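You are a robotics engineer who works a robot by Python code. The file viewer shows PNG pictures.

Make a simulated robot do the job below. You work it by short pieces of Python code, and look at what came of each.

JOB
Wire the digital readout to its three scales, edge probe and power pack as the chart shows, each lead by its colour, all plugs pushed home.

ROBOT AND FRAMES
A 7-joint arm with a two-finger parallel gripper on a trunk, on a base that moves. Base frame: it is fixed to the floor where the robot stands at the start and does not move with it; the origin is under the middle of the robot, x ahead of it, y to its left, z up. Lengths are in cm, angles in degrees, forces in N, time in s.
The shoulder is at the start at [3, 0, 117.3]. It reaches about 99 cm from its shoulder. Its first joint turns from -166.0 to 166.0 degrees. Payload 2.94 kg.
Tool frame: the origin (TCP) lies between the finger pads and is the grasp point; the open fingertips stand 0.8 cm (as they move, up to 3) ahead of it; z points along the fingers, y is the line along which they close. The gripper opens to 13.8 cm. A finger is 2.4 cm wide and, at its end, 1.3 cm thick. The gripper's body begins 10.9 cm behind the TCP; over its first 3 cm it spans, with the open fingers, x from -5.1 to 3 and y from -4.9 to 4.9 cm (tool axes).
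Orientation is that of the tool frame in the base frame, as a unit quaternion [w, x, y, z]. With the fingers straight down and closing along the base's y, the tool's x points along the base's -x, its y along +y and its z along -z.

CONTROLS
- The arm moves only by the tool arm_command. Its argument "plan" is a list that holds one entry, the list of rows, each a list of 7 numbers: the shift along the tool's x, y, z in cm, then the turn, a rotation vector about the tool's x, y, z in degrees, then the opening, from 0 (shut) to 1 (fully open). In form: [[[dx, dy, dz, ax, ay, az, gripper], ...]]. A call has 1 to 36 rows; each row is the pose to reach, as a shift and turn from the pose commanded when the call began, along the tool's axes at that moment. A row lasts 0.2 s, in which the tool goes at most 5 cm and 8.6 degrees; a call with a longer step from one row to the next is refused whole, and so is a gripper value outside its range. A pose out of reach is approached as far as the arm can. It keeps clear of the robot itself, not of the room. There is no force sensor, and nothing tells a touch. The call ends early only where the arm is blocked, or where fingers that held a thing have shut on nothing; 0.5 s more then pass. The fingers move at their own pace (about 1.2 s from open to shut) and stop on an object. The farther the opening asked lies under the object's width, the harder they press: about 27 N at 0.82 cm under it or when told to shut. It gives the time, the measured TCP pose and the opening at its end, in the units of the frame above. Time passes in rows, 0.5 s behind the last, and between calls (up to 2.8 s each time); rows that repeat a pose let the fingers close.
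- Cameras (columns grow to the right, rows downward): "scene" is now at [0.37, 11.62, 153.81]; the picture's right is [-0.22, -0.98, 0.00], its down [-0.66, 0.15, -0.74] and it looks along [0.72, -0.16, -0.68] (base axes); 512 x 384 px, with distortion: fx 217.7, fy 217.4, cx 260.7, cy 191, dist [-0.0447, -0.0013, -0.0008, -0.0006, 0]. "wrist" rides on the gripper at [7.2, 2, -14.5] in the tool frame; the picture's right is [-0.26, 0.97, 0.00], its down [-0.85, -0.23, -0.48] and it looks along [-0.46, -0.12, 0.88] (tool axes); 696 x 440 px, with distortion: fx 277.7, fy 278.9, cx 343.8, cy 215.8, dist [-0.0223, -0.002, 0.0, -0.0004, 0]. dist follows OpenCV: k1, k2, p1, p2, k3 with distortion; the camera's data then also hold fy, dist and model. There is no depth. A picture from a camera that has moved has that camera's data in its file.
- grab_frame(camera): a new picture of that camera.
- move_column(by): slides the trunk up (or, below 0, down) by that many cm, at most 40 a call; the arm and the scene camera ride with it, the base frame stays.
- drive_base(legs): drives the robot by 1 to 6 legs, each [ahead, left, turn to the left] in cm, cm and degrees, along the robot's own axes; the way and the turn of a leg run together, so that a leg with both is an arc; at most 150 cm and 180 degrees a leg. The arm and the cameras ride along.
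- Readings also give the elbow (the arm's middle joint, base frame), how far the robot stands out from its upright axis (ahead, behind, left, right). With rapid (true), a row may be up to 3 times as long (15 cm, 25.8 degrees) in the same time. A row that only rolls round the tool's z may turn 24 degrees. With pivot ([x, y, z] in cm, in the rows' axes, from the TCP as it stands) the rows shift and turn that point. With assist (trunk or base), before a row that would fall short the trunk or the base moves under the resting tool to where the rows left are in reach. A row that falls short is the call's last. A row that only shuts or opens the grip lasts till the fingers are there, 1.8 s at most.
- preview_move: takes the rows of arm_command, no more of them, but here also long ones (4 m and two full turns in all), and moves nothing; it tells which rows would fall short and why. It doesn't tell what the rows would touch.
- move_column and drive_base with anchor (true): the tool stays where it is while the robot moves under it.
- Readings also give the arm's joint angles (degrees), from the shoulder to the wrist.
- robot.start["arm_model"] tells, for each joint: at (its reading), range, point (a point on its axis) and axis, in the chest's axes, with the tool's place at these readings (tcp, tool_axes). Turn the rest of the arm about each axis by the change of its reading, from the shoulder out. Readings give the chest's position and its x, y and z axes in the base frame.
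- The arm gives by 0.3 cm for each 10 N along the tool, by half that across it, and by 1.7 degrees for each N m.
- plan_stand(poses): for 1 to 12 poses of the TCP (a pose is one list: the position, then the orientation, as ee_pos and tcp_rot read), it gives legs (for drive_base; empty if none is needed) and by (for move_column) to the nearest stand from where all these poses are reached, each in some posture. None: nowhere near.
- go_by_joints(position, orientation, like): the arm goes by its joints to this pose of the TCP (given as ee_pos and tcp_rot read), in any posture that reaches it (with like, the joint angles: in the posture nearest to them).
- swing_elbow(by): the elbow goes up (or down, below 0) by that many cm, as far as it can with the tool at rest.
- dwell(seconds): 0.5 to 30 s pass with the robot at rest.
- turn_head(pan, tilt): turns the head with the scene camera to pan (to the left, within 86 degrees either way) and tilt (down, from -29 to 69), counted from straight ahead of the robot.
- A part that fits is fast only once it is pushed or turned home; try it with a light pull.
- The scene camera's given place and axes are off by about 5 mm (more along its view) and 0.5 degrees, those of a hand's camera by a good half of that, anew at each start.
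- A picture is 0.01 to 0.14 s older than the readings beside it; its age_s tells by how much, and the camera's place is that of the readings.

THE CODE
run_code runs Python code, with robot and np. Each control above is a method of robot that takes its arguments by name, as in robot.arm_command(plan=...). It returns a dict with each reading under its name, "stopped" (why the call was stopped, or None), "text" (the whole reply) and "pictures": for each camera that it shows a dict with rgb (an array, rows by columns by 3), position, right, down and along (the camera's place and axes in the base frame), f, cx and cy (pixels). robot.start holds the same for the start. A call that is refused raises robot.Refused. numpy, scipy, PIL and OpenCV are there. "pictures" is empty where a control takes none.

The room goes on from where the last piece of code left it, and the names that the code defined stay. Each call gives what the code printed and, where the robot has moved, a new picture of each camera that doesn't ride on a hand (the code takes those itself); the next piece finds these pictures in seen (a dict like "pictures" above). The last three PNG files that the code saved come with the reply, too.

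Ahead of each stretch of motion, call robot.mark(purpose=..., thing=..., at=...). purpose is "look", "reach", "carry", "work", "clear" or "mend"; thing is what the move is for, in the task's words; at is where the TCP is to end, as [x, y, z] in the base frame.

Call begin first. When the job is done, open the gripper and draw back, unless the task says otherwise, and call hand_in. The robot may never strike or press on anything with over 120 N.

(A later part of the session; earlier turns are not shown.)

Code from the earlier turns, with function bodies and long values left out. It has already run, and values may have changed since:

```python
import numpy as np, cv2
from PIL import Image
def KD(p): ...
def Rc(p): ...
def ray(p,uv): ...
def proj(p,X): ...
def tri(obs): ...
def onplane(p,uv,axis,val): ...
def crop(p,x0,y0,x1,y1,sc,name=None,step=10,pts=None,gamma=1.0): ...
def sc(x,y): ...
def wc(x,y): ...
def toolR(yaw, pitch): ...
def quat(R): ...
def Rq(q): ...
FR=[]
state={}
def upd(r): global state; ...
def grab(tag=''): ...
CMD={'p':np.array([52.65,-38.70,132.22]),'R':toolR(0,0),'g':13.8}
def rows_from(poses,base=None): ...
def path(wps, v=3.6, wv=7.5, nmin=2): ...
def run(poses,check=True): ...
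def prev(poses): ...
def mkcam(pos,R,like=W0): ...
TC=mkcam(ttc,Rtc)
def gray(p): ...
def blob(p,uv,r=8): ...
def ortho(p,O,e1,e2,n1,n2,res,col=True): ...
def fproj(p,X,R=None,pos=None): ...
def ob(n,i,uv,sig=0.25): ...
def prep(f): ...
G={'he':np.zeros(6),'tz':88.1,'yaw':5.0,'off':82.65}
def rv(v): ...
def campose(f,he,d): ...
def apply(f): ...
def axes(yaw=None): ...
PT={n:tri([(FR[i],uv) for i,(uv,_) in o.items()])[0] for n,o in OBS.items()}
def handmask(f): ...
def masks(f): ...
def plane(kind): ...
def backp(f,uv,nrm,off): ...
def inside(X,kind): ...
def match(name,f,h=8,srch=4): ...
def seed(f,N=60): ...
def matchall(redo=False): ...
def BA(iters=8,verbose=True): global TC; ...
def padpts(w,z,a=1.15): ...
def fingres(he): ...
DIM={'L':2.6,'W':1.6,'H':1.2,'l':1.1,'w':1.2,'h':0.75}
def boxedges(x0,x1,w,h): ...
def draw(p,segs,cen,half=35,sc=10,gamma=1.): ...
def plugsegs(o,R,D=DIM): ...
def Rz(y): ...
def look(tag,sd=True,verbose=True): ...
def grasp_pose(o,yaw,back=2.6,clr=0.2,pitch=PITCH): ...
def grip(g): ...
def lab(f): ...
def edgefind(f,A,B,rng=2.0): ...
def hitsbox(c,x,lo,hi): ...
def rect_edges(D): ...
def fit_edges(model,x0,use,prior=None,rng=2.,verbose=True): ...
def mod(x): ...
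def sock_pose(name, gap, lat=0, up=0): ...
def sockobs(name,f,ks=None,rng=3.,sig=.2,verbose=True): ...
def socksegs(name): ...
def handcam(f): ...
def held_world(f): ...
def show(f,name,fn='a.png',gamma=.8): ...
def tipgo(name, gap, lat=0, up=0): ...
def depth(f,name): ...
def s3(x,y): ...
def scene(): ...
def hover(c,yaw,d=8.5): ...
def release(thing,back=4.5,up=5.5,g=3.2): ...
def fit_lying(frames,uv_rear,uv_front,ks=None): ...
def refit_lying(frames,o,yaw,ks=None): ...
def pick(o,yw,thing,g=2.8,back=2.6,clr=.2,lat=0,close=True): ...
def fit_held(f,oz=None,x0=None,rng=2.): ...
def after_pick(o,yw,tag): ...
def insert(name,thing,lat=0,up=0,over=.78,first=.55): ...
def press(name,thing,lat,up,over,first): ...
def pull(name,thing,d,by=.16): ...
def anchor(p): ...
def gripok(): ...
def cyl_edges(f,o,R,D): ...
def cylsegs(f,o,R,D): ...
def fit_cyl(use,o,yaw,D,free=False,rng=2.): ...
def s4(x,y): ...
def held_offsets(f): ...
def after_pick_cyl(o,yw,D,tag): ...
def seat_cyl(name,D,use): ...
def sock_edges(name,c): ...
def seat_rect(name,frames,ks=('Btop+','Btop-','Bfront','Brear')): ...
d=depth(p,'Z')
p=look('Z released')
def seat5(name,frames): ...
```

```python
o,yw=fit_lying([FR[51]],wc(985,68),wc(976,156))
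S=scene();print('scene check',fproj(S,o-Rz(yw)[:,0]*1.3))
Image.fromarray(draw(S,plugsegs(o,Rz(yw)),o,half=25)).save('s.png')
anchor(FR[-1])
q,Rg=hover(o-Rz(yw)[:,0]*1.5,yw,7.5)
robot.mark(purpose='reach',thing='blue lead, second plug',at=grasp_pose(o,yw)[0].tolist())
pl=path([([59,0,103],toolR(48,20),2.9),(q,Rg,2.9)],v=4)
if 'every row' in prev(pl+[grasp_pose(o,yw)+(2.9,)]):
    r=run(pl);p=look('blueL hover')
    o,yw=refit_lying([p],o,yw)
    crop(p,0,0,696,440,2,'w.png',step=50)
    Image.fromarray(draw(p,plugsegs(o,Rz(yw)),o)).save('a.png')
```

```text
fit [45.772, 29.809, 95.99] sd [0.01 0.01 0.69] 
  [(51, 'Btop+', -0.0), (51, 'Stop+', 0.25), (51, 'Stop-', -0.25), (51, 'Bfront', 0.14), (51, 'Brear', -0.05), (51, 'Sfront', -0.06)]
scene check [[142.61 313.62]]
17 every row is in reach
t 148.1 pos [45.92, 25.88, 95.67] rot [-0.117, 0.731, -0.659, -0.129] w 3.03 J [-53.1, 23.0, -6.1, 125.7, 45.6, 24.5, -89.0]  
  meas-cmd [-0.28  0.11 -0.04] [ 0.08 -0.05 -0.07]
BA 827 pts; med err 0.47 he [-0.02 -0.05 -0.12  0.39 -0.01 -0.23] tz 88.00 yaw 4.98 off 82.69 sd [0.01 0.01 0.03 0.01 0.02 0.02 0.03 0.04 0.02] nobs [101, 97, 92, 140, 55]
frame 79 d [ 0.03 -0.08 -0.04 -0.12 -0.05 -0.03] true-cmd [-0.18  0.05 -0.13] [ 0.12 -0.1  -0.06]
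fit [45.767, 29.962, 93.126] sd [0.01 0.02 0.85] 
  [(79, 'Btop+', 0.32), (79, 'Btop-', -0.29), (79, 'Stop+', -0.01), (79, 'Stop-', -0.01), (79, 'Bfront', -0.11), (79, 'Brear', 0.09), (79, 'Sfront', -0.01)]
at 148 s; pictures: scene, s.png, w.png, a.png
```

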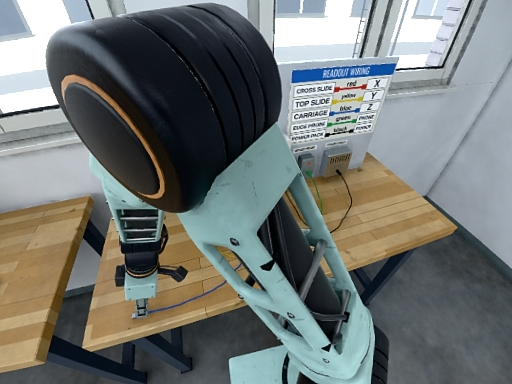

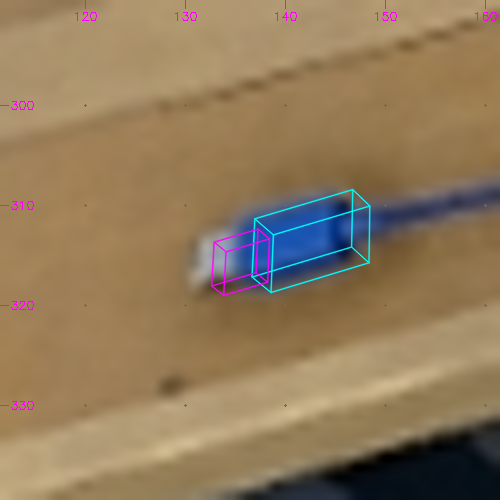

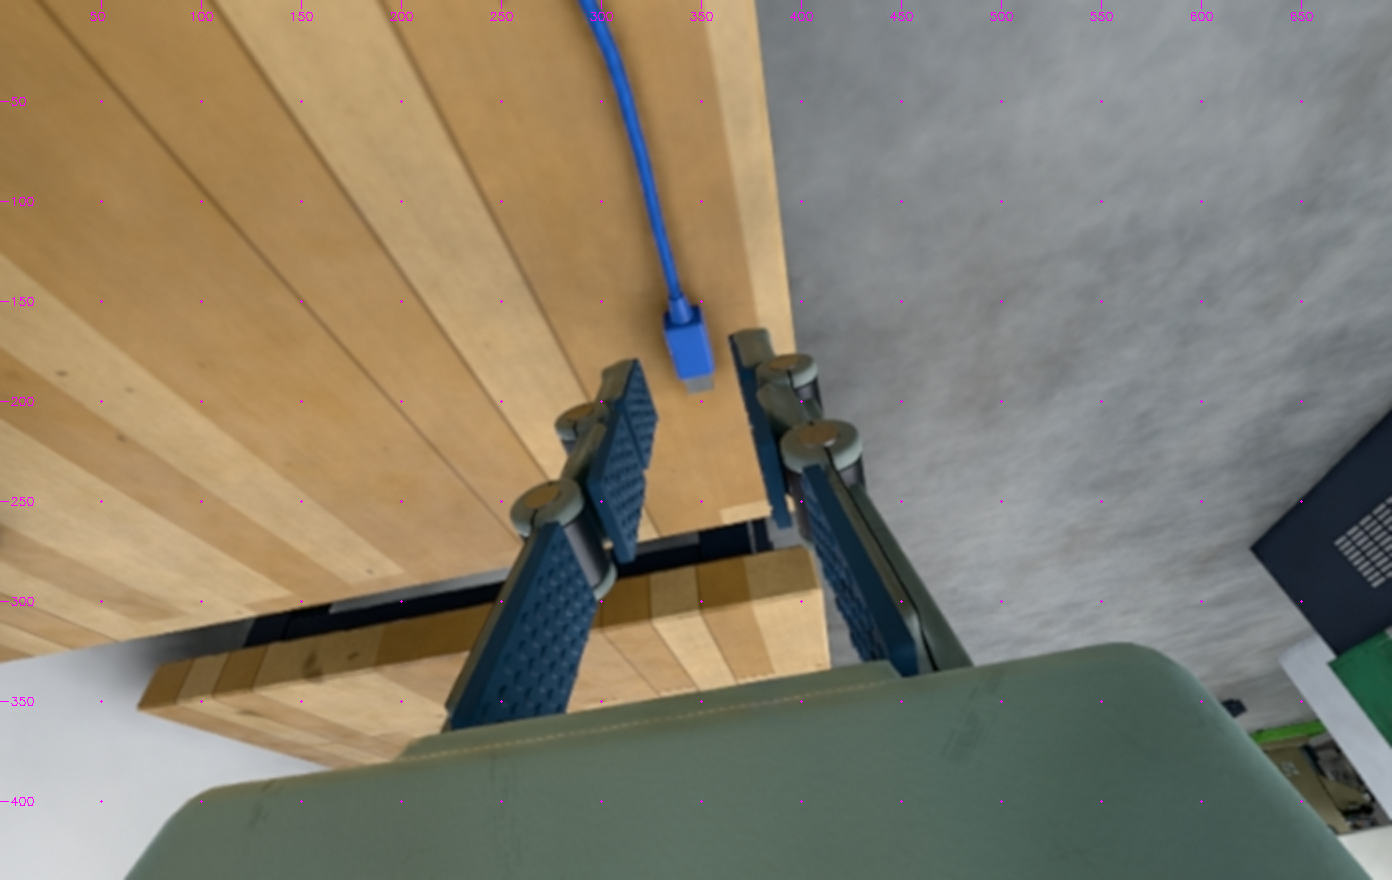

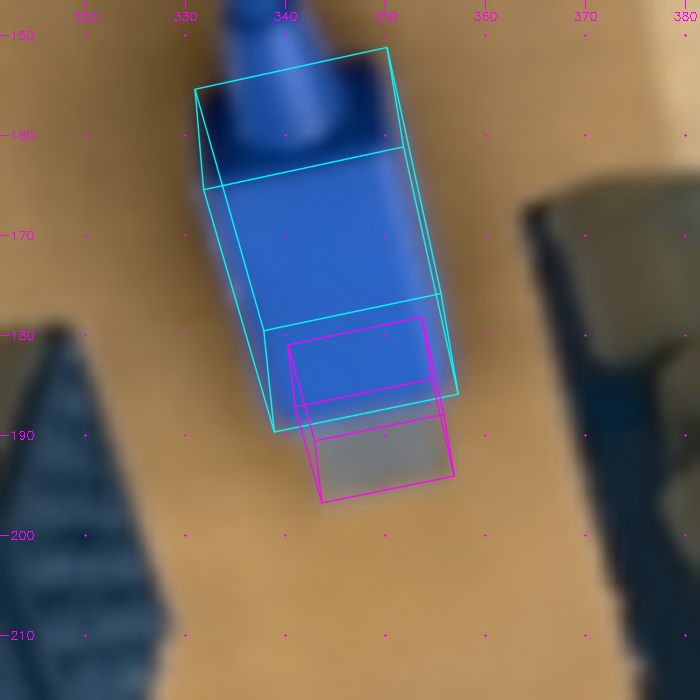

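```python
r=pick(o,yw+.5,'blue lead, second plug',g=3.0)
p=after_pick(o,yw,'blueL held');show(p,None,'h.png')
if gripok():
    anchor(p);q,Rs=sock_pose('CARR',1.2,0)
    robot.mark(purpose='carry',thing='blue plug to the CARRIAGE socket',at=q.tolist())
    c=CMD['p']
    pl=path([(c+[1.2,0,4],toolR(90,20),None),([63,28,104],toolR(38,20),None),(sock_pose('CARR',4.5,0)[0],Rs,None),(q,Rs,None)])
    if 'every row' in prev(pl):
        r=run(pl); p=look('CARR pre')
        crop(p,0,0,696,440,2,'w.png',step=50);held_offsets(p);show(p,'CARR')
```

```text
t 150.1 pos [46.04, 27.3, 91.58] rot [-0.119, 0.719, -0.673, -0.128] w 1.62 J [-51.8, 29.5, -2.5, 124.3, 53.5, 18.9, -94.0]  
  meas-cmd [ 0.11 -0.07  0.15] [0.12 0.07 0.17]
BA 838 pts; med err 0.47 he [-0.02 -0.05 -0.12  0.39 -0.   -0.23] tz 88.00 yaw 4.97 off 82.69 sd [0.01 0.01 0.03 0.01 0.02 0.02 0.03 0.04 0.02] nobs [97, 92, 140, 65, 53]
frame 80 d [-0.   -0.04 -0.13 -0.07  0.01  0.  ] true-cmd [ 0.13 -0.07  0.18] [ 0.15 -0.04  0.08]
fit [2.696, 0.061] sd [0.02 0.02] 
  [(80, 'Btop-', 0.56), (80, 'Stop-', 0.06), (80, 'Bfront', -0.1), (80, 'Sfront', 0.1)]
HELD [ 2.7   0.06 -2.96] [0.   0.15 0.  ]
edge offsets px {'Btop-': -0.5, 'Stop-': -0.1, 'Brear': -0.2, 'Bfront': 0.1, 'Sfront': -0.1}
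16 every row is in reach
t 153.8 pos [77.71, 26.02, 105.88] rot [0.176, -0.043, 0.983, 0.01] w 1.62 J [-65.4, 50.8, -50.7, 71.9, 34.4, 54.3, 12.4]  
  meas-cmd [ 0.06  0.15 -0.17] [ 0.27 -0.14  0.08]
BA 846 pts; med err 0.47 he [-0.02 -0.05 -0.12  0.39 -0.   -0.23] tz 88.00 yaw 4.98 off 82.69 sd [0.01 0.01 0.03 0.01 0.02 0.02 0.03 0.04 0.02] nobs [92, 140, 66, 53, 70]
frame 81 d [ 0.05 -0.11 -0.05 -0.08  0.01  0.04] true-cmd [ 0.12 -0.01 -0.08] [ 0.2  -0.28  0.07]
edge offsets px {'Btop-': -0.8, 'Stop-': -0.4, 'Brear': 0.8, 'Bfront': -0.3, 'Sfront': 0.7}
tip rel. socket (in, left, up) [-1.07 -0.01 -0.06] ang [ 0.18 -0.29  0.07]
at 154 s; pictures: scene, h.png, w.png, a.png
```

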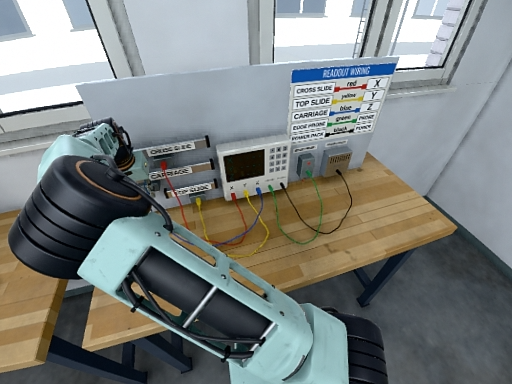

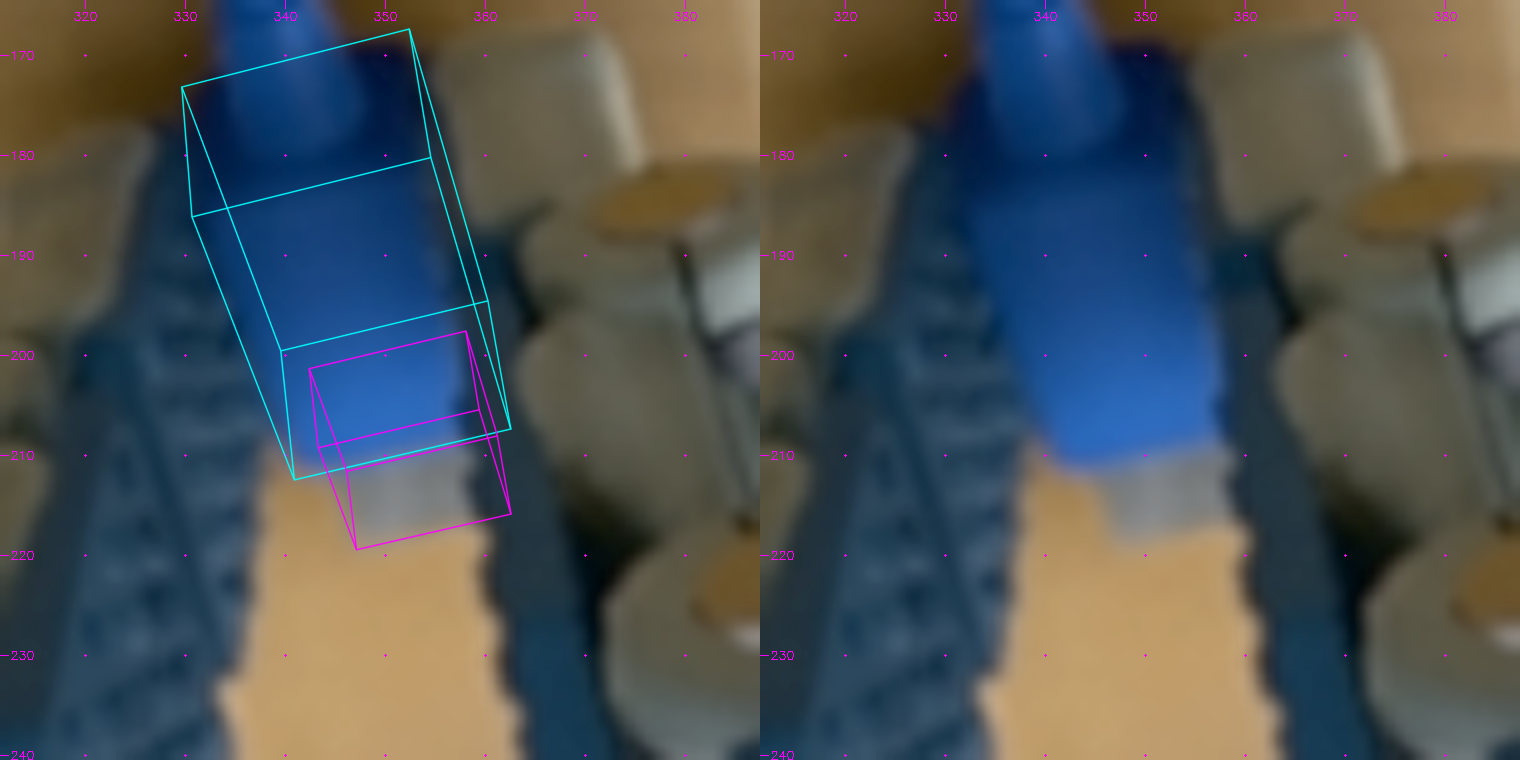

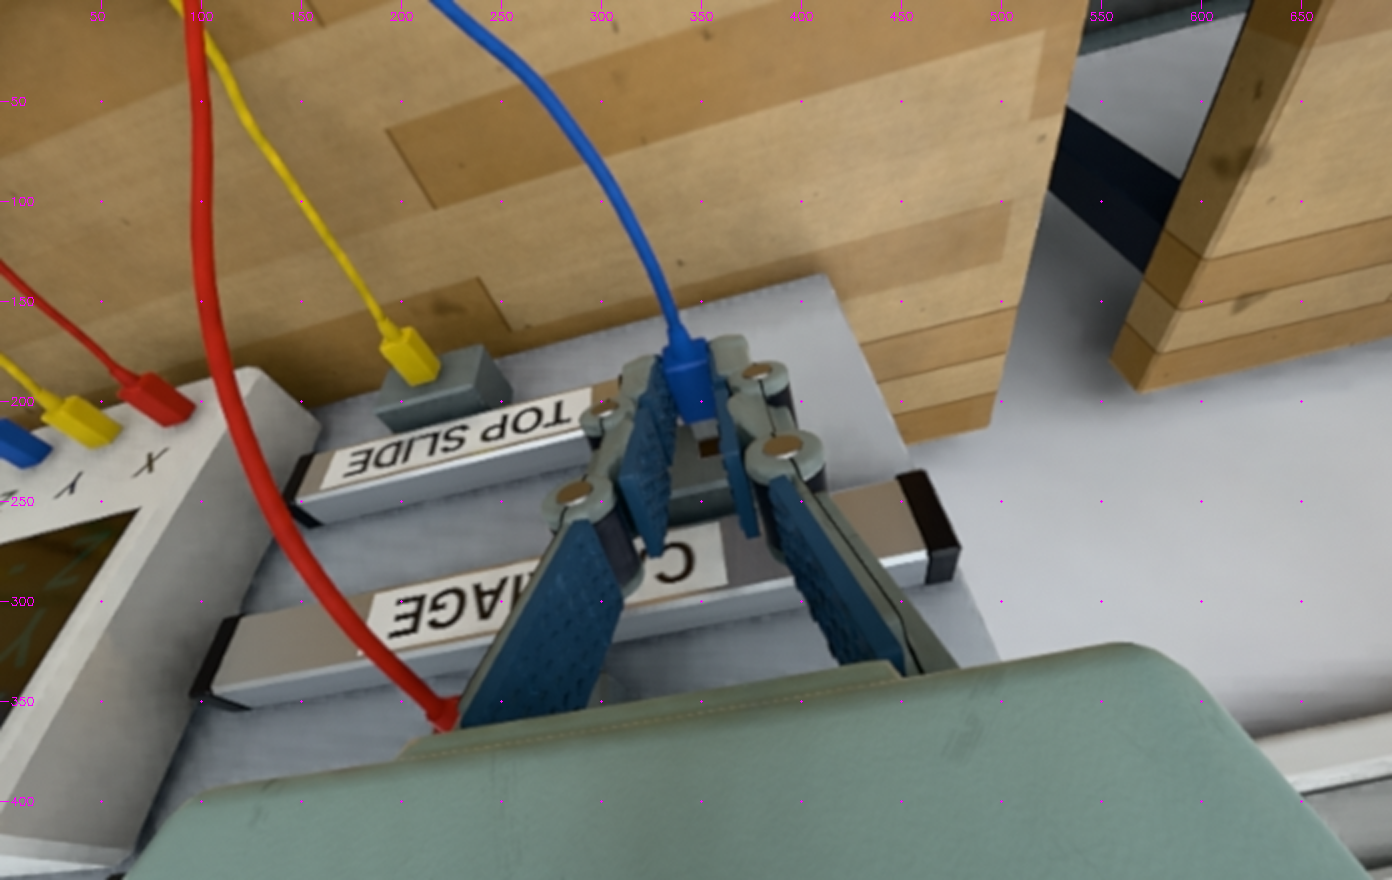

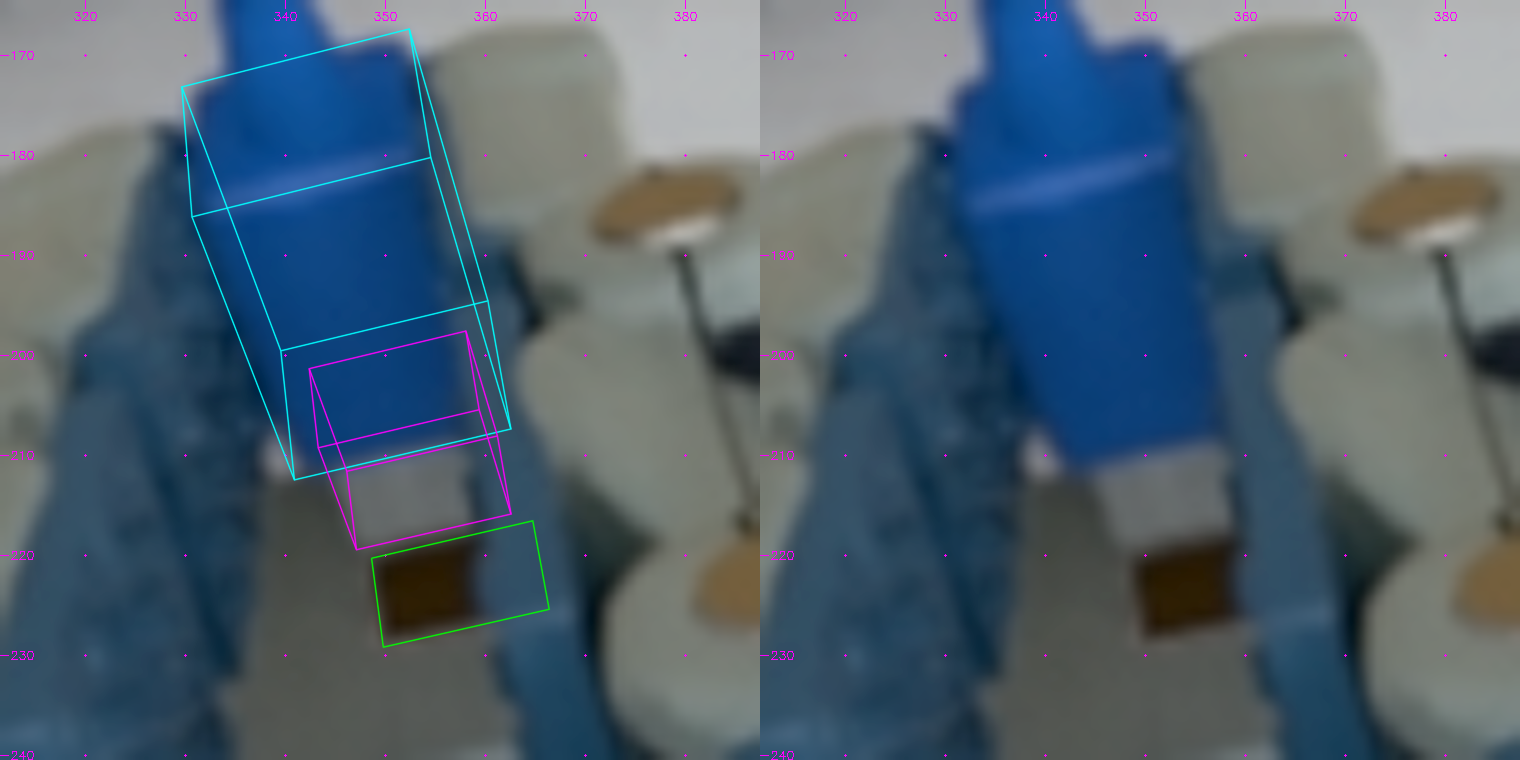

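```python
p=look('CARR pre2',sd=False);sockobs('CARR',p,['top','bot','-'],sig=.15);BA(3,False);print(depth(p,'CARR'))
ok=insert('CARR','the blue plug in the CARRIAGE socket',up=-.03);print(ok)
```

```text
BA 852 pts; med err 0.47 he [-0.02 -0.05 -0.12  0.39 -0.01 -0.23] tz 87.99 yaw 4.98 off 82.69 sd [0.01 0.01 0.03 0.01 0.02 0.02 0.03 0.04 0.02] nobs [140, 66, 53, 76, 73]
frame 82 d [ 0.04 -0.11 -0.05 -0.06  0.    0.04] true-cmd [ 0.12 -0.01 -0.07] [ 0.22 -0.29  0.07]
fit [-0.04, -0.047] sd [0.02 0.05] 
  [(82, 'top', -0.4), (82, 'bot', 0.5), (82, '-', -0.0)]
[-1.03  0.02 -0.05]
t 154.9 pos [79.03, 26.08, 105.93] rot [0.173, -0.043, 0.984, 0.008] w 1.62 J [-62.9, 52.7, -50.0, 67.6, 34.4, 56.5, 12.9]  
  meas-cmd [-0.33  0.08 -0.1 ] [0.03 0.21 0.04]
frame 83 d [-0.06 -0.1  -0.   -0.02  0.06 -0.04] true-cmd [-0.27 -0.02 -0.  ] [-0.04  0.13 -0.07]
entered [ 0.27 -0.01 -0.04]
edge offsets px {'Btop-': -0.8, 'Stop-': None, 'Brear': 0.8, 'Bfront': 0.2, 'Sfront': None}
t 156.0 pos [80.07, 26.1, 106.06] rot [0.167, -0.043, 0.985, 0.007] w 1.62 J [-60.4, 54.3, -49.3, 63.4, 34.6, 58.9, 13.2]  
  meas-cmd [-0.7  -0.03  0.03] [-0.11  0.9   0.02]
frame 84 d [-0.06  0.01  0.06 -0.03  0.05 -0.08] true-cmd [-0.69 -0.06  0.02] [-0.15  0.71 -0.06]
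pressed [ 1.23 -0.01 -0.06]
edge offsets px {'Btop-': -0.6, 'Stop-': None, 'Brear': 0.8, 'Bfront': 0.2, 'Sfront': 2.0}
t 156.6 pos [80.0, 26.03, 105.95] rot [0.178, -0.043, 0.983, 0.011] w 1.62 J [-61.8, 53.2, -49.5, 66.2, 34.4, 56.3, 12.8]  
  meas-cmd [ 0.12 -0.01 -0.04] [ 0.4  -0.36  0.1 ]
frame 85 d [-0.02  0.05  0.    0.    0.02 -0.01] true-cmd [0.11 0.01 0.  ] [ 0.15 -0.45  0.01]
pulled [ 1.2   0.   -0.03]
edge offsets px {'Btop-': -0.6, 'Stop-': None, 'Brear': 0.8, 'Bfront': 0.3, 'Sfront': 2.4}
tip rel. socket (in, left, up) [ 1.2   0.   -0.03] ang [ 0.11 -0.46  0.01]
True
at 157 s; pictures: scene, a.png
```

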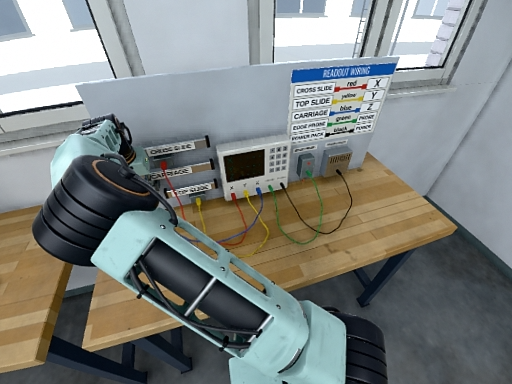

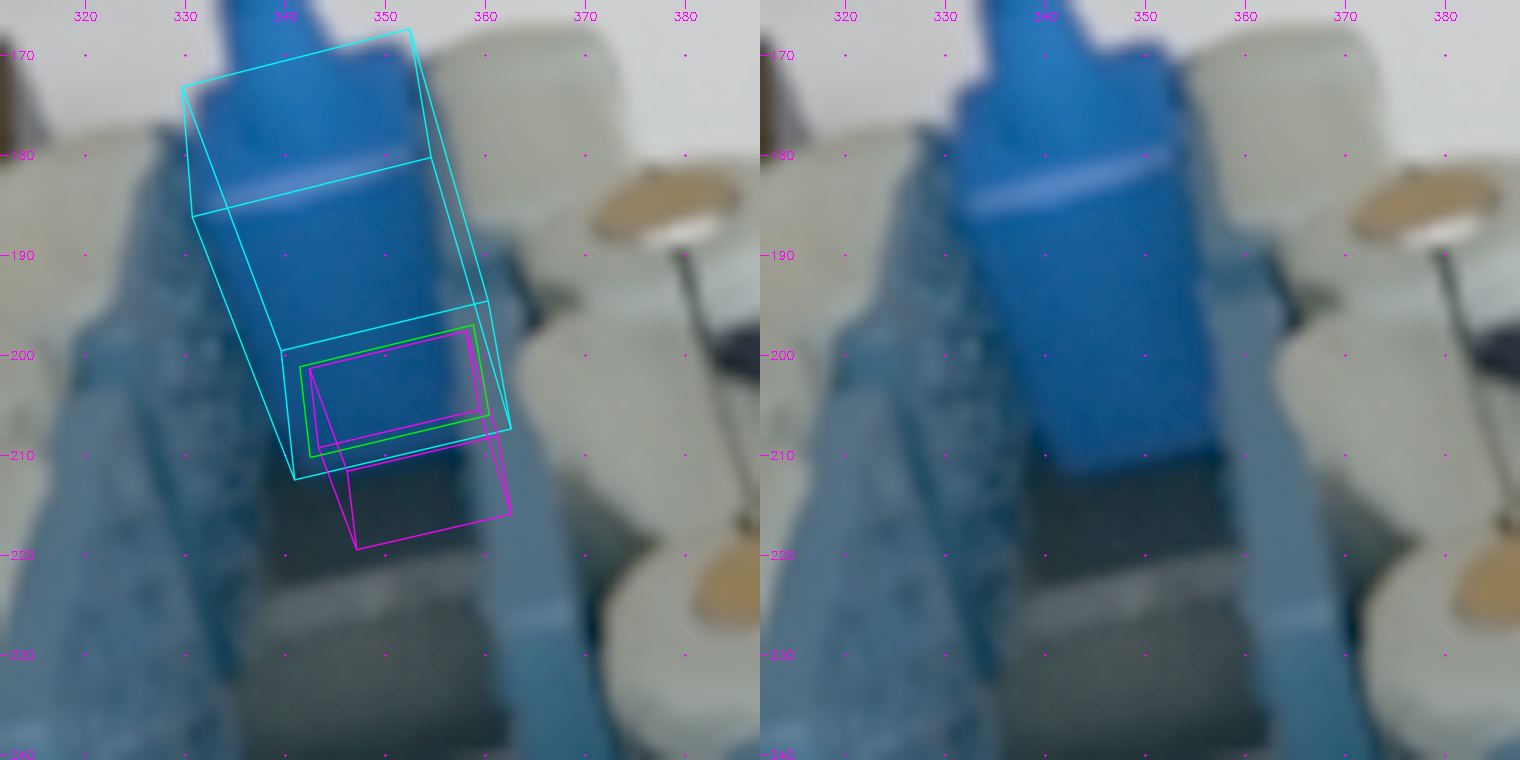

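```python
r=release('blue plug in CARRIAGE',g=3.2,back=7,up=9)
p=look('CARR released')
crop(p,0,0,696,440,2,'w.png',step=50)
for n in('CROSS','CARR','TOP','X','Y','Z'): seat5(n,[p])
seat5('CROSS',[FR[50]])
Image.fromarray(np.vstack([np.hstack([draw(p,plugsegs(PT[n],Rz(G['yaw']))[:12],PT[n]-[1,0,0],half=25,sc=10) for n in ns]) for ns in(('CROSS','CARR','TOP'),('X','Y','Z'))])).save('a.png')
```

```text
t 158.6 pos [72.6, 25.56, 115.15] rot [0.177, -0.044, 0.983, 0.01] w 3.22 J [-74.2, 40.8, -56.7, 75.5, 28.2, 61.2, 15.8]  
  meas-cmd [-0.31  0.13  0.16] [ 0.26 -0.25  0.19]
BA 854 pts; med err 0.47 he [-0.02 -0.05 -0.12  0.39 -0.   -0.23] tz 88.00 yaw 4.98 off 82.69 sd [0.01 0.01 0.03 0.01 0.02 0.02 0.03 0.04 0.02] nobs [74, 54, 48, 48, 81]
frame 86 d [ 0.02  0.13 -0.02 -0.01  0.05  0.04] true-cmd [-0.26 -0.    0.13] [ 0.1  -0.25  0.08]
CROSS [86] in,left,up,pitch,yaw [0.024, 0.009, -0.003, -0.915, -2.048]
CARR [86] in,left,up,pitch,yaw [0.014, 0.009, 0.005, 1.133, -0.096]
TOP [86] in,left,up,pitch,yaw [-0.017, 0.002, 0.0, 0.097, -0.396]
X [86] in,left,up,pitch,yaw [-0.088, -0.007, -0.002, -0.365, 1.001]
Y [86] in,left,up,pitch,yaw [-0.058, -0.004, -0.0, -0.498, -0.029]
Z [86] in,left,up,pitch,yaw [-0.041, -0.002, -0.002, -0.591, 0.177]
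CROSS [50] in,left,up,pitch,yaw [-0.014, 0.007, 0.007, 1.899, -0.945]
at 159 s; pictures: scene, w.png, a.png
```

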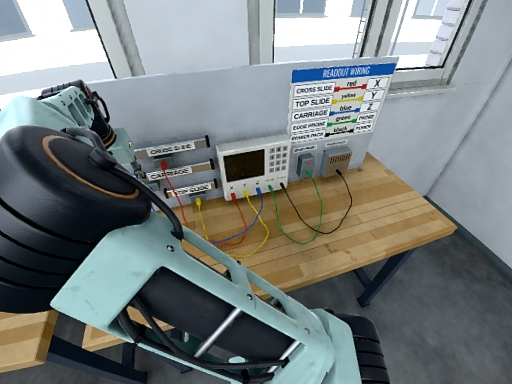

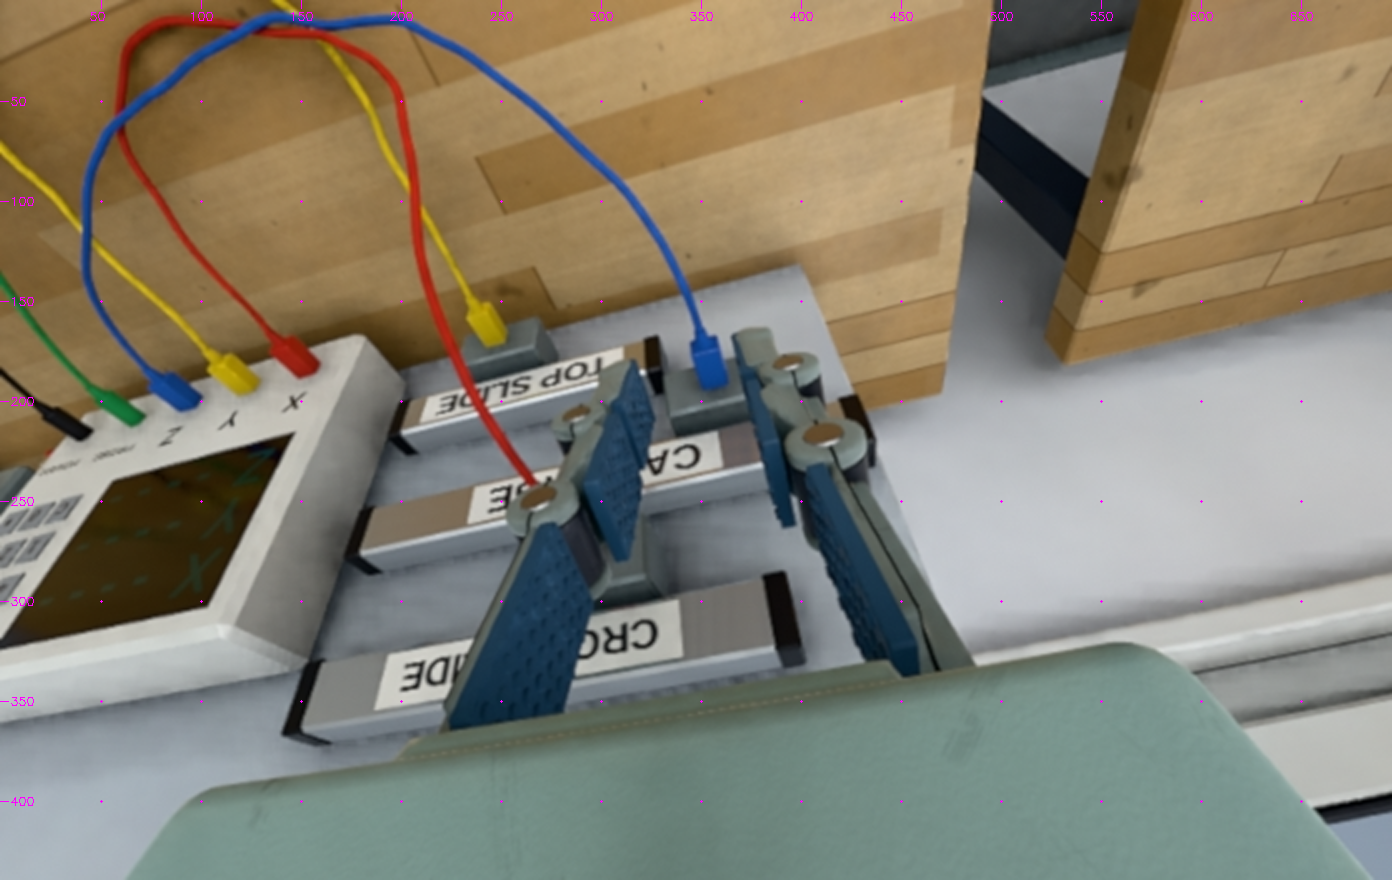

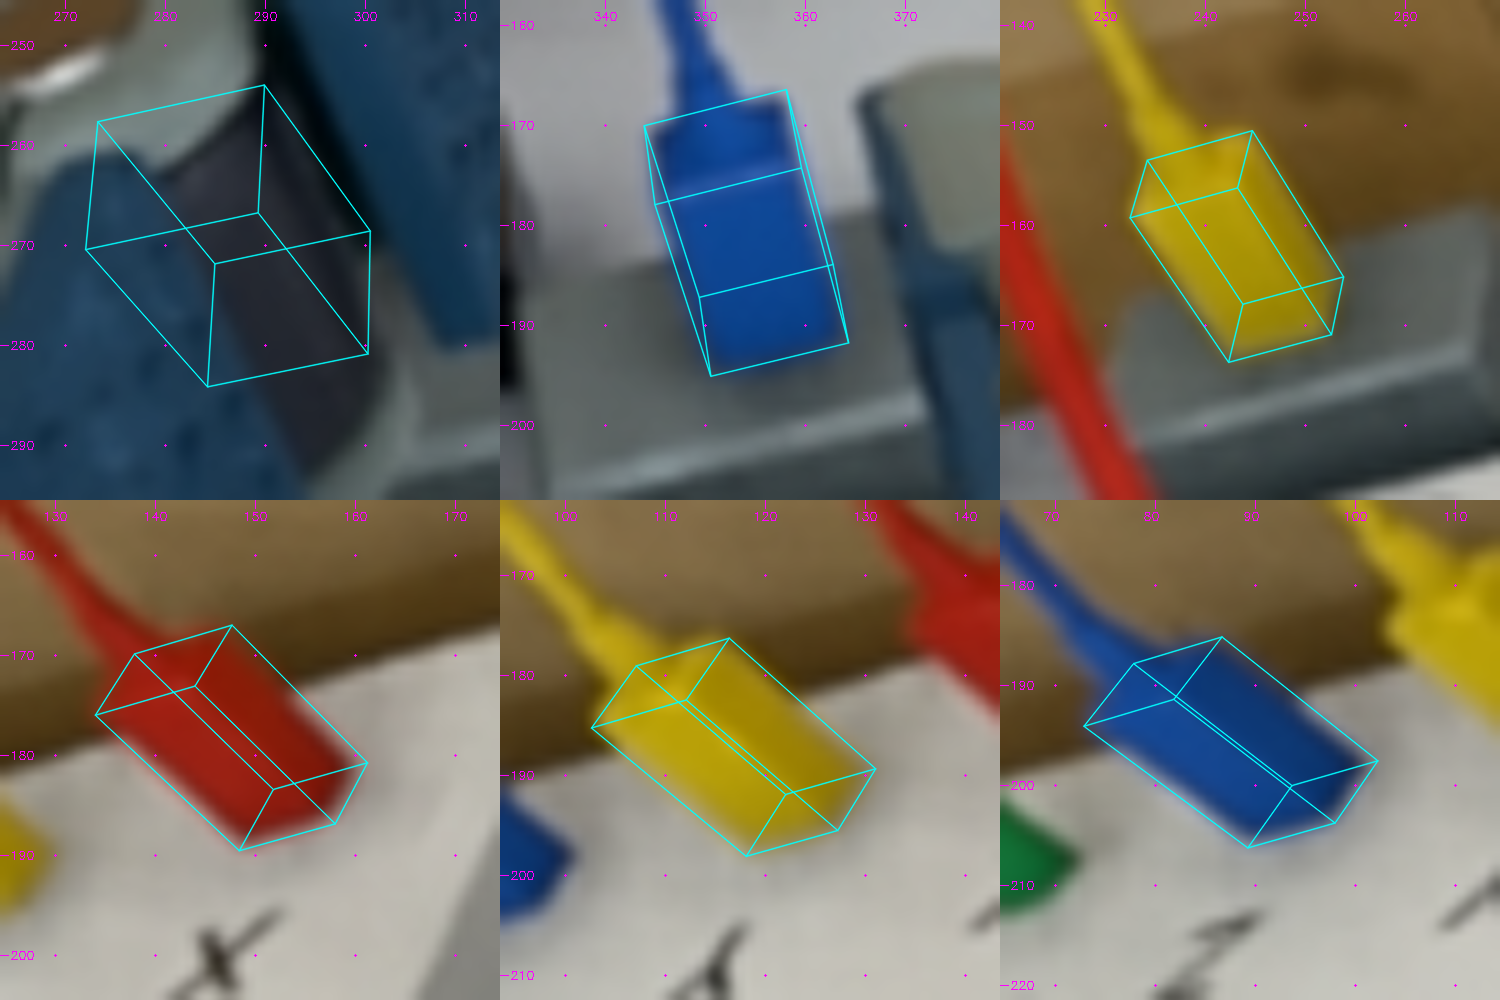

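```python
anchor(FR[-1])
q=np.array([67.,25,121.]);Rn=CMD['R']
cam=mkcam(q+Rn@TC['position'],Rn@Rc(TC));m=handmask({'w':13.8})
uv=fproj(cam,np.array([PT['CROSS'],PT['CROSS']-[2.7,.2,0]]));print(uv,[m[int(v),int(u)] for u,v in uv])
robot.mark(purpose='clear',thing='hand clear of the wired readout',at=q.tolist())
r=run(path([((CMD['p']+q)/2,None,6.),(q,None,13.8)],v=1.8))
p=look('final')
crop(p,0,0,696,440,2,'w.png',step=50)
for n in('CROSS','CARR','TOP','X','Y','Z'): seat5(n,[p])
Image.fromarray(np.hstack([draw(f,sg,PT['CROSS']-[1,0,0],half=25,sc=10) for f,sg in((FR[50],plugsegs(PT['CROSS'],Rz(G['yaw']))[:12]),(p,plugsegs(PT['CROSS'],Rz(G['yaw']))[:12]),(p,[]))])).save('a.png')
S=scene();crop(S,130,50,410,270,5,'s.png',step=0);
```

```text
[[311.29 256.52]
 [303.95 244.24]] [np.uint8(0), np.uint8(0)]
t 160.4 pos [67.05, 25.18, 120.82] rot [0.175, -0.044, 0.983, 0.01] w 13.8 J [-84.6, 33.4, -62.9, 79.2, 23.0, 65.7, 19.6]  
  meas-cmd [ 0.05  0.18 -0.18] [ 0.25 -0.03  0.19]
BA 876 pts; med err 0.47 he [-0.02 -0.05 -0.12  0.39 -0.01 -0.23] tz 88.00 yaw 4.98 off 82.69 sd [0.01 0.01 0.03 0.01 0.02 0.02 0.03 0.04 0.02] nobs [56, 50, 50, 89, 110]
frame 87 d [ 0.08  0.04  0.02 -0.06 -0.02  0.02] true-cmd [ 0.15  0.08 -0.07] [ 0.21 -0.07  0.19]
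CROSS [87] in,left,up,pitch,yaw [-0.02, -0.022, -0.003, -1.237, 2.227]
CARR [87] in,left,up,pitch,yaw [0.011, 0.01, 0.002, 0.49, -0.265]
TOP [87] in,left,up,pitch,yaw [0.025, 0.018, -0.008, -1.595, -2.396]
X [87] in,left,up,pitch,yaw [-0.109, -0.006, -0.002, -0.159, 1.145]
Y [87] in,left,up,pitch,yaw [-0.047, -0.001, -0.002, -0.811, -0.361]
Z [87] in,left,up,pitch,yaw [-0.05, -0.003, -0.001, -0.721, -0.099]
at 160 s; pictures: scene, w.png, a.png, s.png
```

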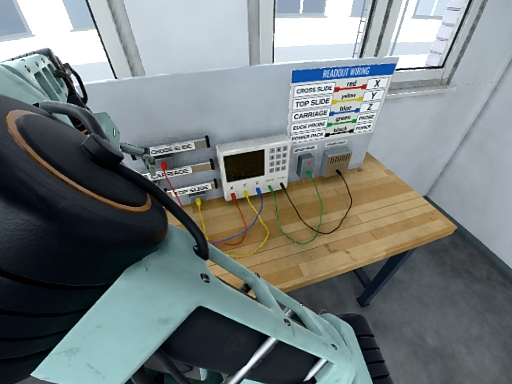

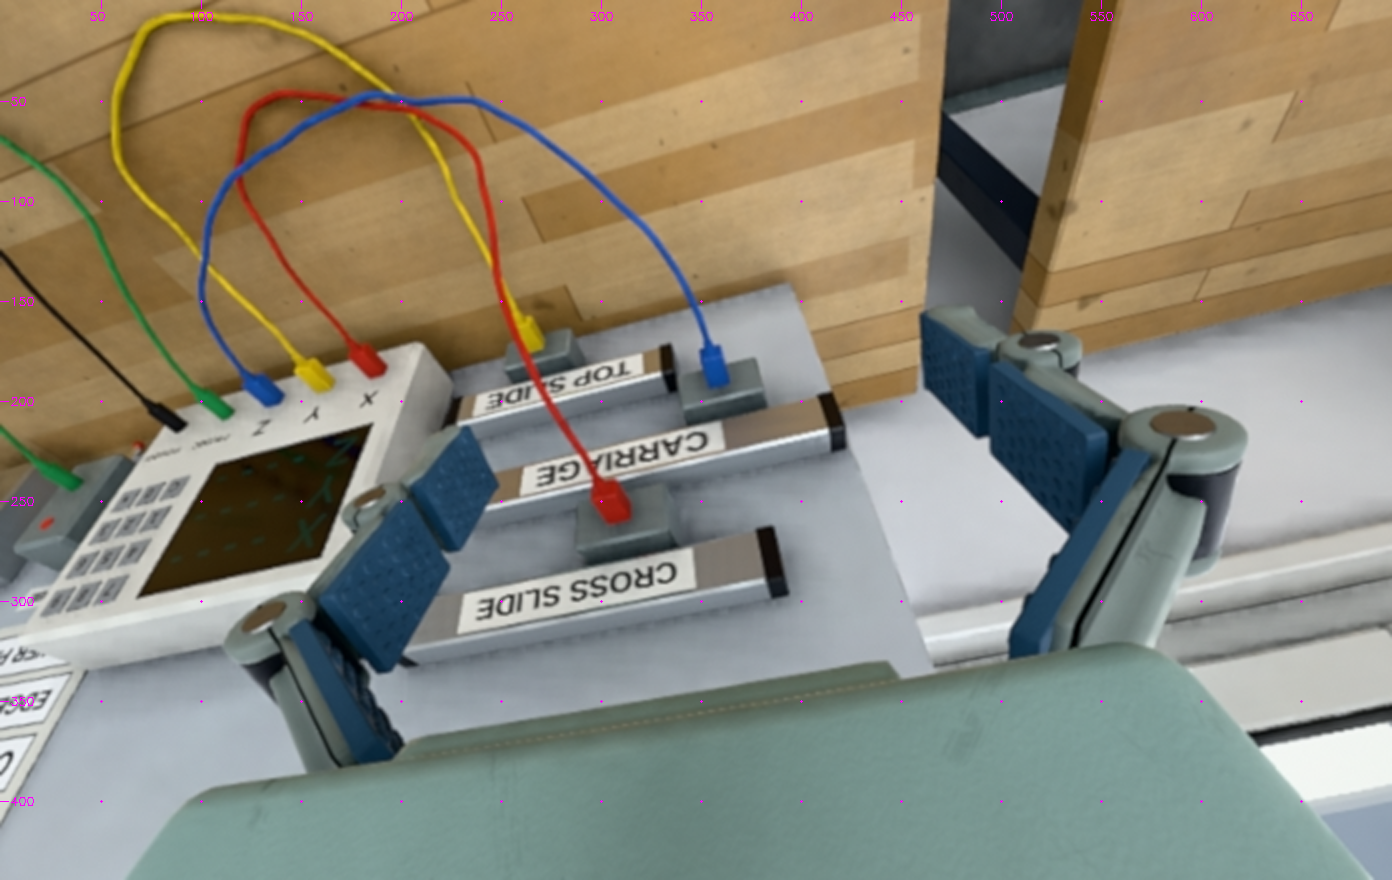

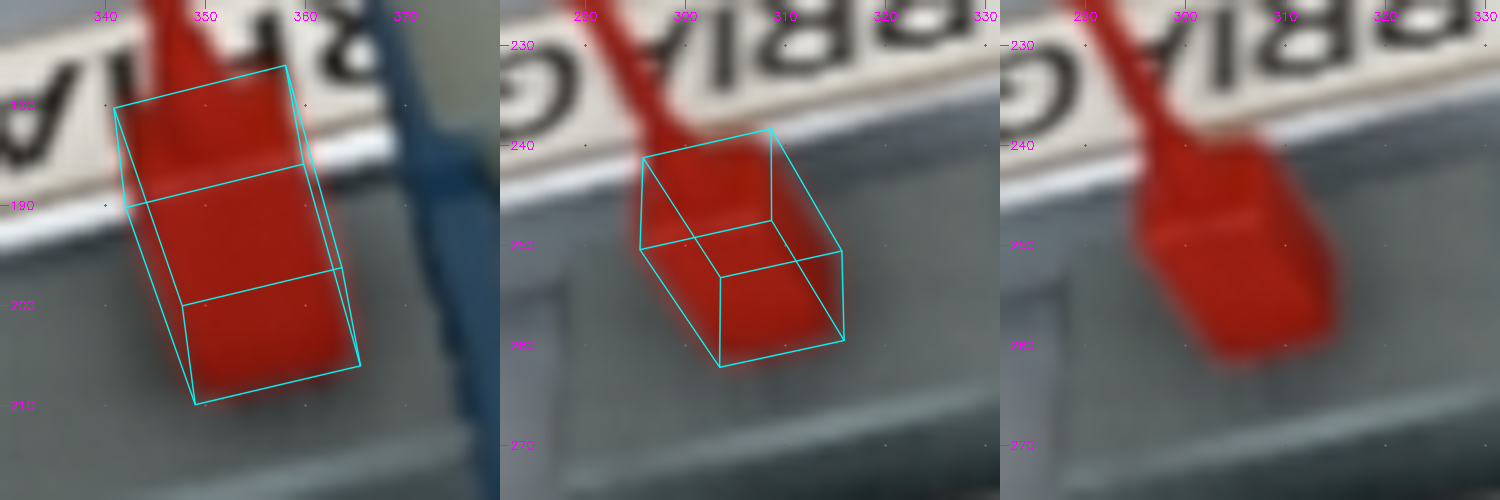

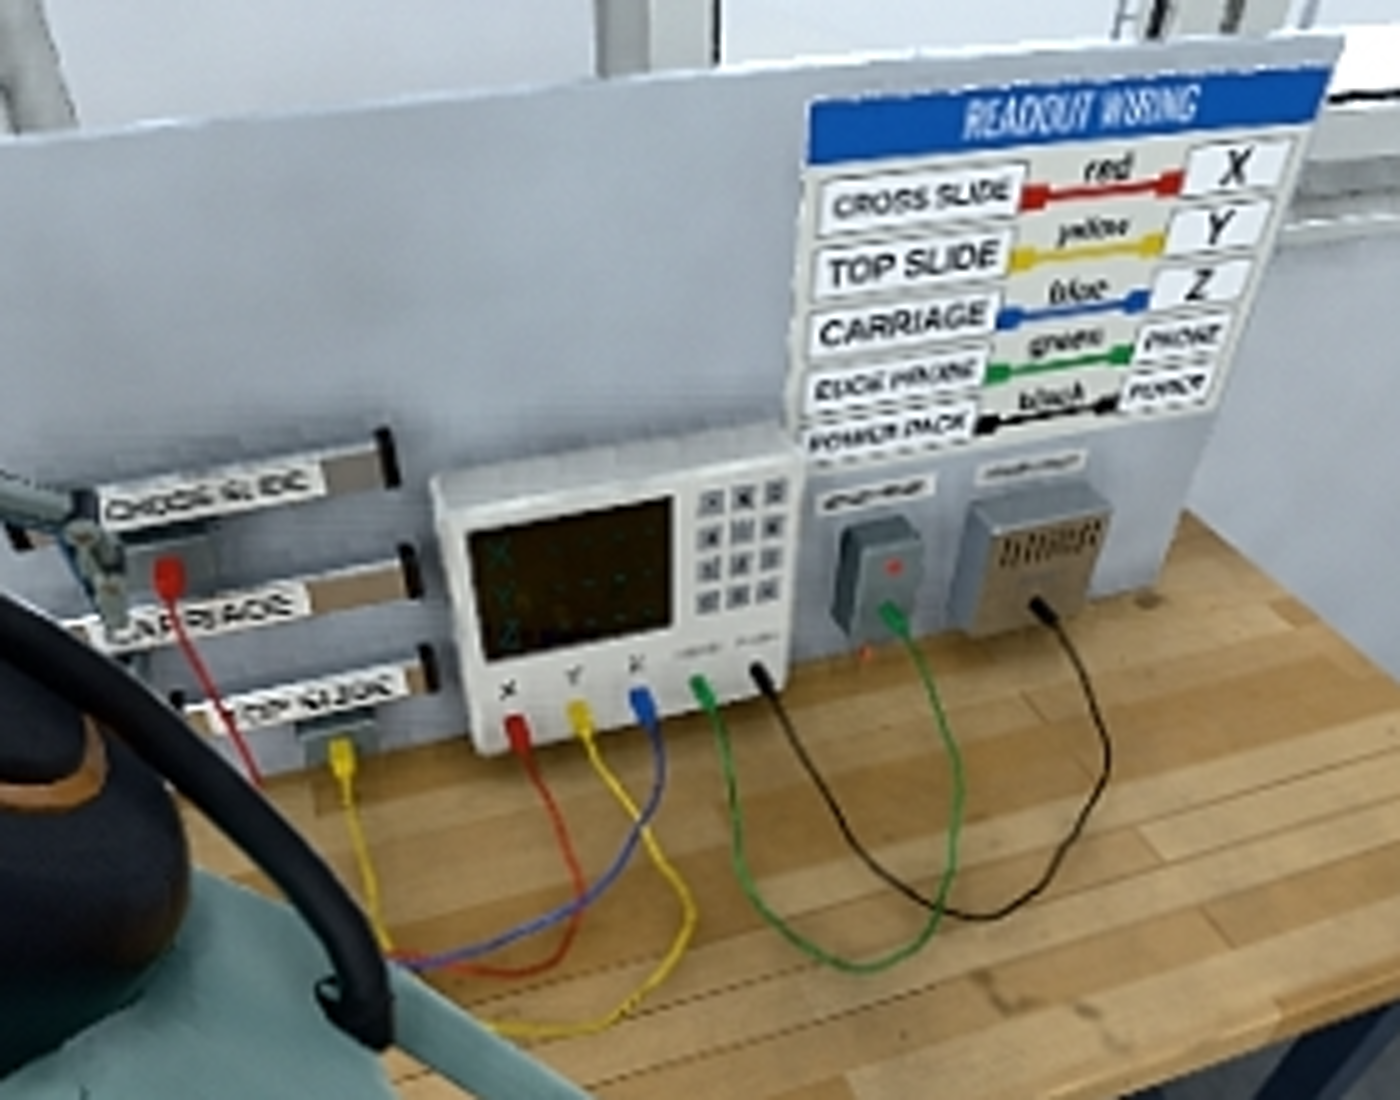

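```python
def axial(name,f):
    R0=Rz(G['yaw']);H=DIM['H']-.04;L=DIM['L'];out=[]
    for A,B in(([0,-.5,H/2],[0,.5,H/2]),):
        A=PT[name]+R0@A;B=PT[name]+R0@B;m=edgefind(f,A,B,2.5)
        g=(fproj(f,(A+B)/2+R0[:,0]*.1)[0]-fproj(f,(A+B)/2)[0])@m[1]/.1 if m else 1
        out.append(m[3]/g if m else np.nan)
    return out[0]
for i in(32,33,36,46,47,49,50, 54,55,57,58,71,77,81,85,86,87):
    x,y=axial('X',FR[i]),axial('Y',FR[i]);print(i,FR[i]['tag'],round(x,3),round(y,3),'diff',round(x-y,3))
print(state['elbow'])
```

```text
32 POWER pre -0.043 -0.022 diff -0.021
33 POWER in1 -0.039 -0.02 diff -0.019
36 POWER released -0.063 -0.038 diff -0.025
46 CROSS pre -0.053 -0.04 diff -0.012
47 CROSS in1 -0.049 -0.038 diff -0.011
49 CROSS pull -0.047 -0.036 diff -0.011
50 CROSS released -0.074 -0.06 diff -0.014
54 PROBE pre2 -0.065 -0.026 diff -0.038
55 PROBE in1 -0.067 -0.023 diff -0.044
57 PROBE pull -0.067 -0.029 diff -0.038
58 PROBE released -0.088 -0.045 diff -0.043
71 Z pre2 -0.07 -0.024 diff -0.046
77 Z pull -0.069 -0.02 diff -0.049
81 CARR pre -0.076 -0.039 diff -0.037
85 CARR pull -0.068 -0.035 diff -0.033
86 CARR released -0.098 -0.067 diff -0.031
87 final -0.121 -0.062 diff -0.06
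[26.25, 8.74, 146.42]
at 160 s; pictures: none, as the robot has not moved
```

```python
seat5('X',[FR[i] for i in(54,71,77,78,81,85,86,87)]);seat5('X',[FR[i] for i in(29,32,33,36,46,47,50)])
seat5('Y',[FR[i] for i in(54,71,77,81,85,86,87)])
o,R=seat5('CROSS',[FR[87]])
Image.fromarray(np.hstack([draw(FR[i],plugsegs(o,R)[:12],PT['CROSS']-[2,0,0],half=30,sc=10) for i in(82,87)])).save('a.png')
```

```text
X [54, 71, 77, 78, 81, 85, 86, 87] in,left,up,pitch,yaw [-0.052, 0.018, -0.009, -0.661, 2.86]
X [29, 32, 33, 36, 46, 47, 50] in,left,up,pitch,yaw [-0.06, 0.014, 0.001, 0.952, -0.71]
Y [54, 71, 77, 81, 85, 86, 87] in,left,up,pitch,yaw [-0.031, -0.036, 0.009, -0.883, -0.674]
CROSS [87] in,left,up,pitch,yaw [-0.02, -0.022, -0.003, -1.237, 2.227]
at 160 s; pictures: a.png
```

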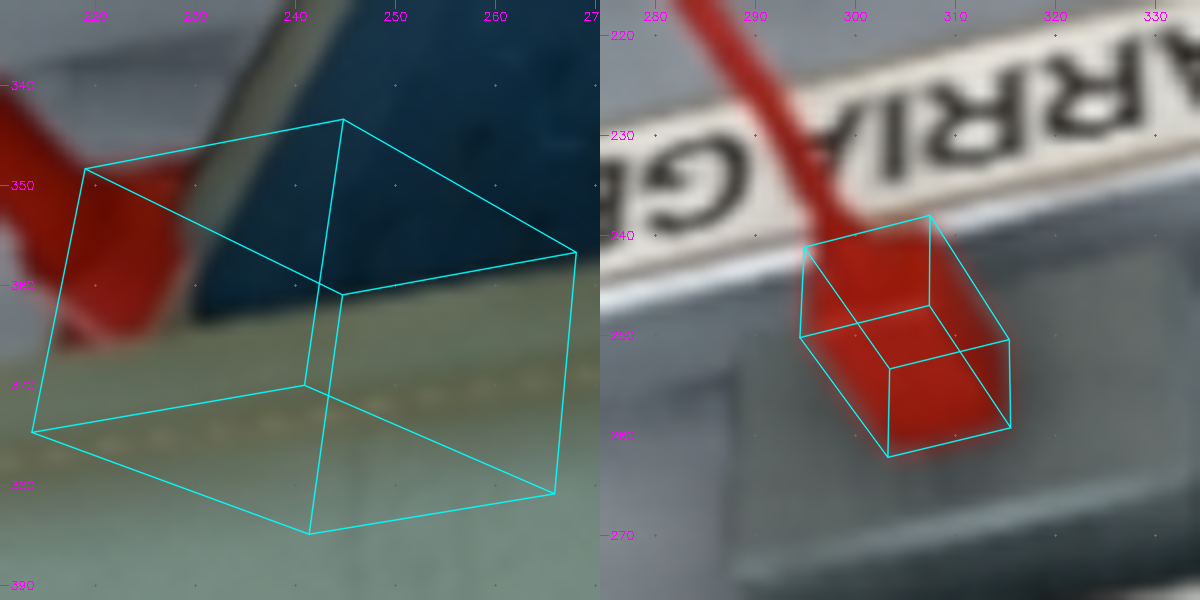

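Request:
hand_in()

```text
Handed in.
```

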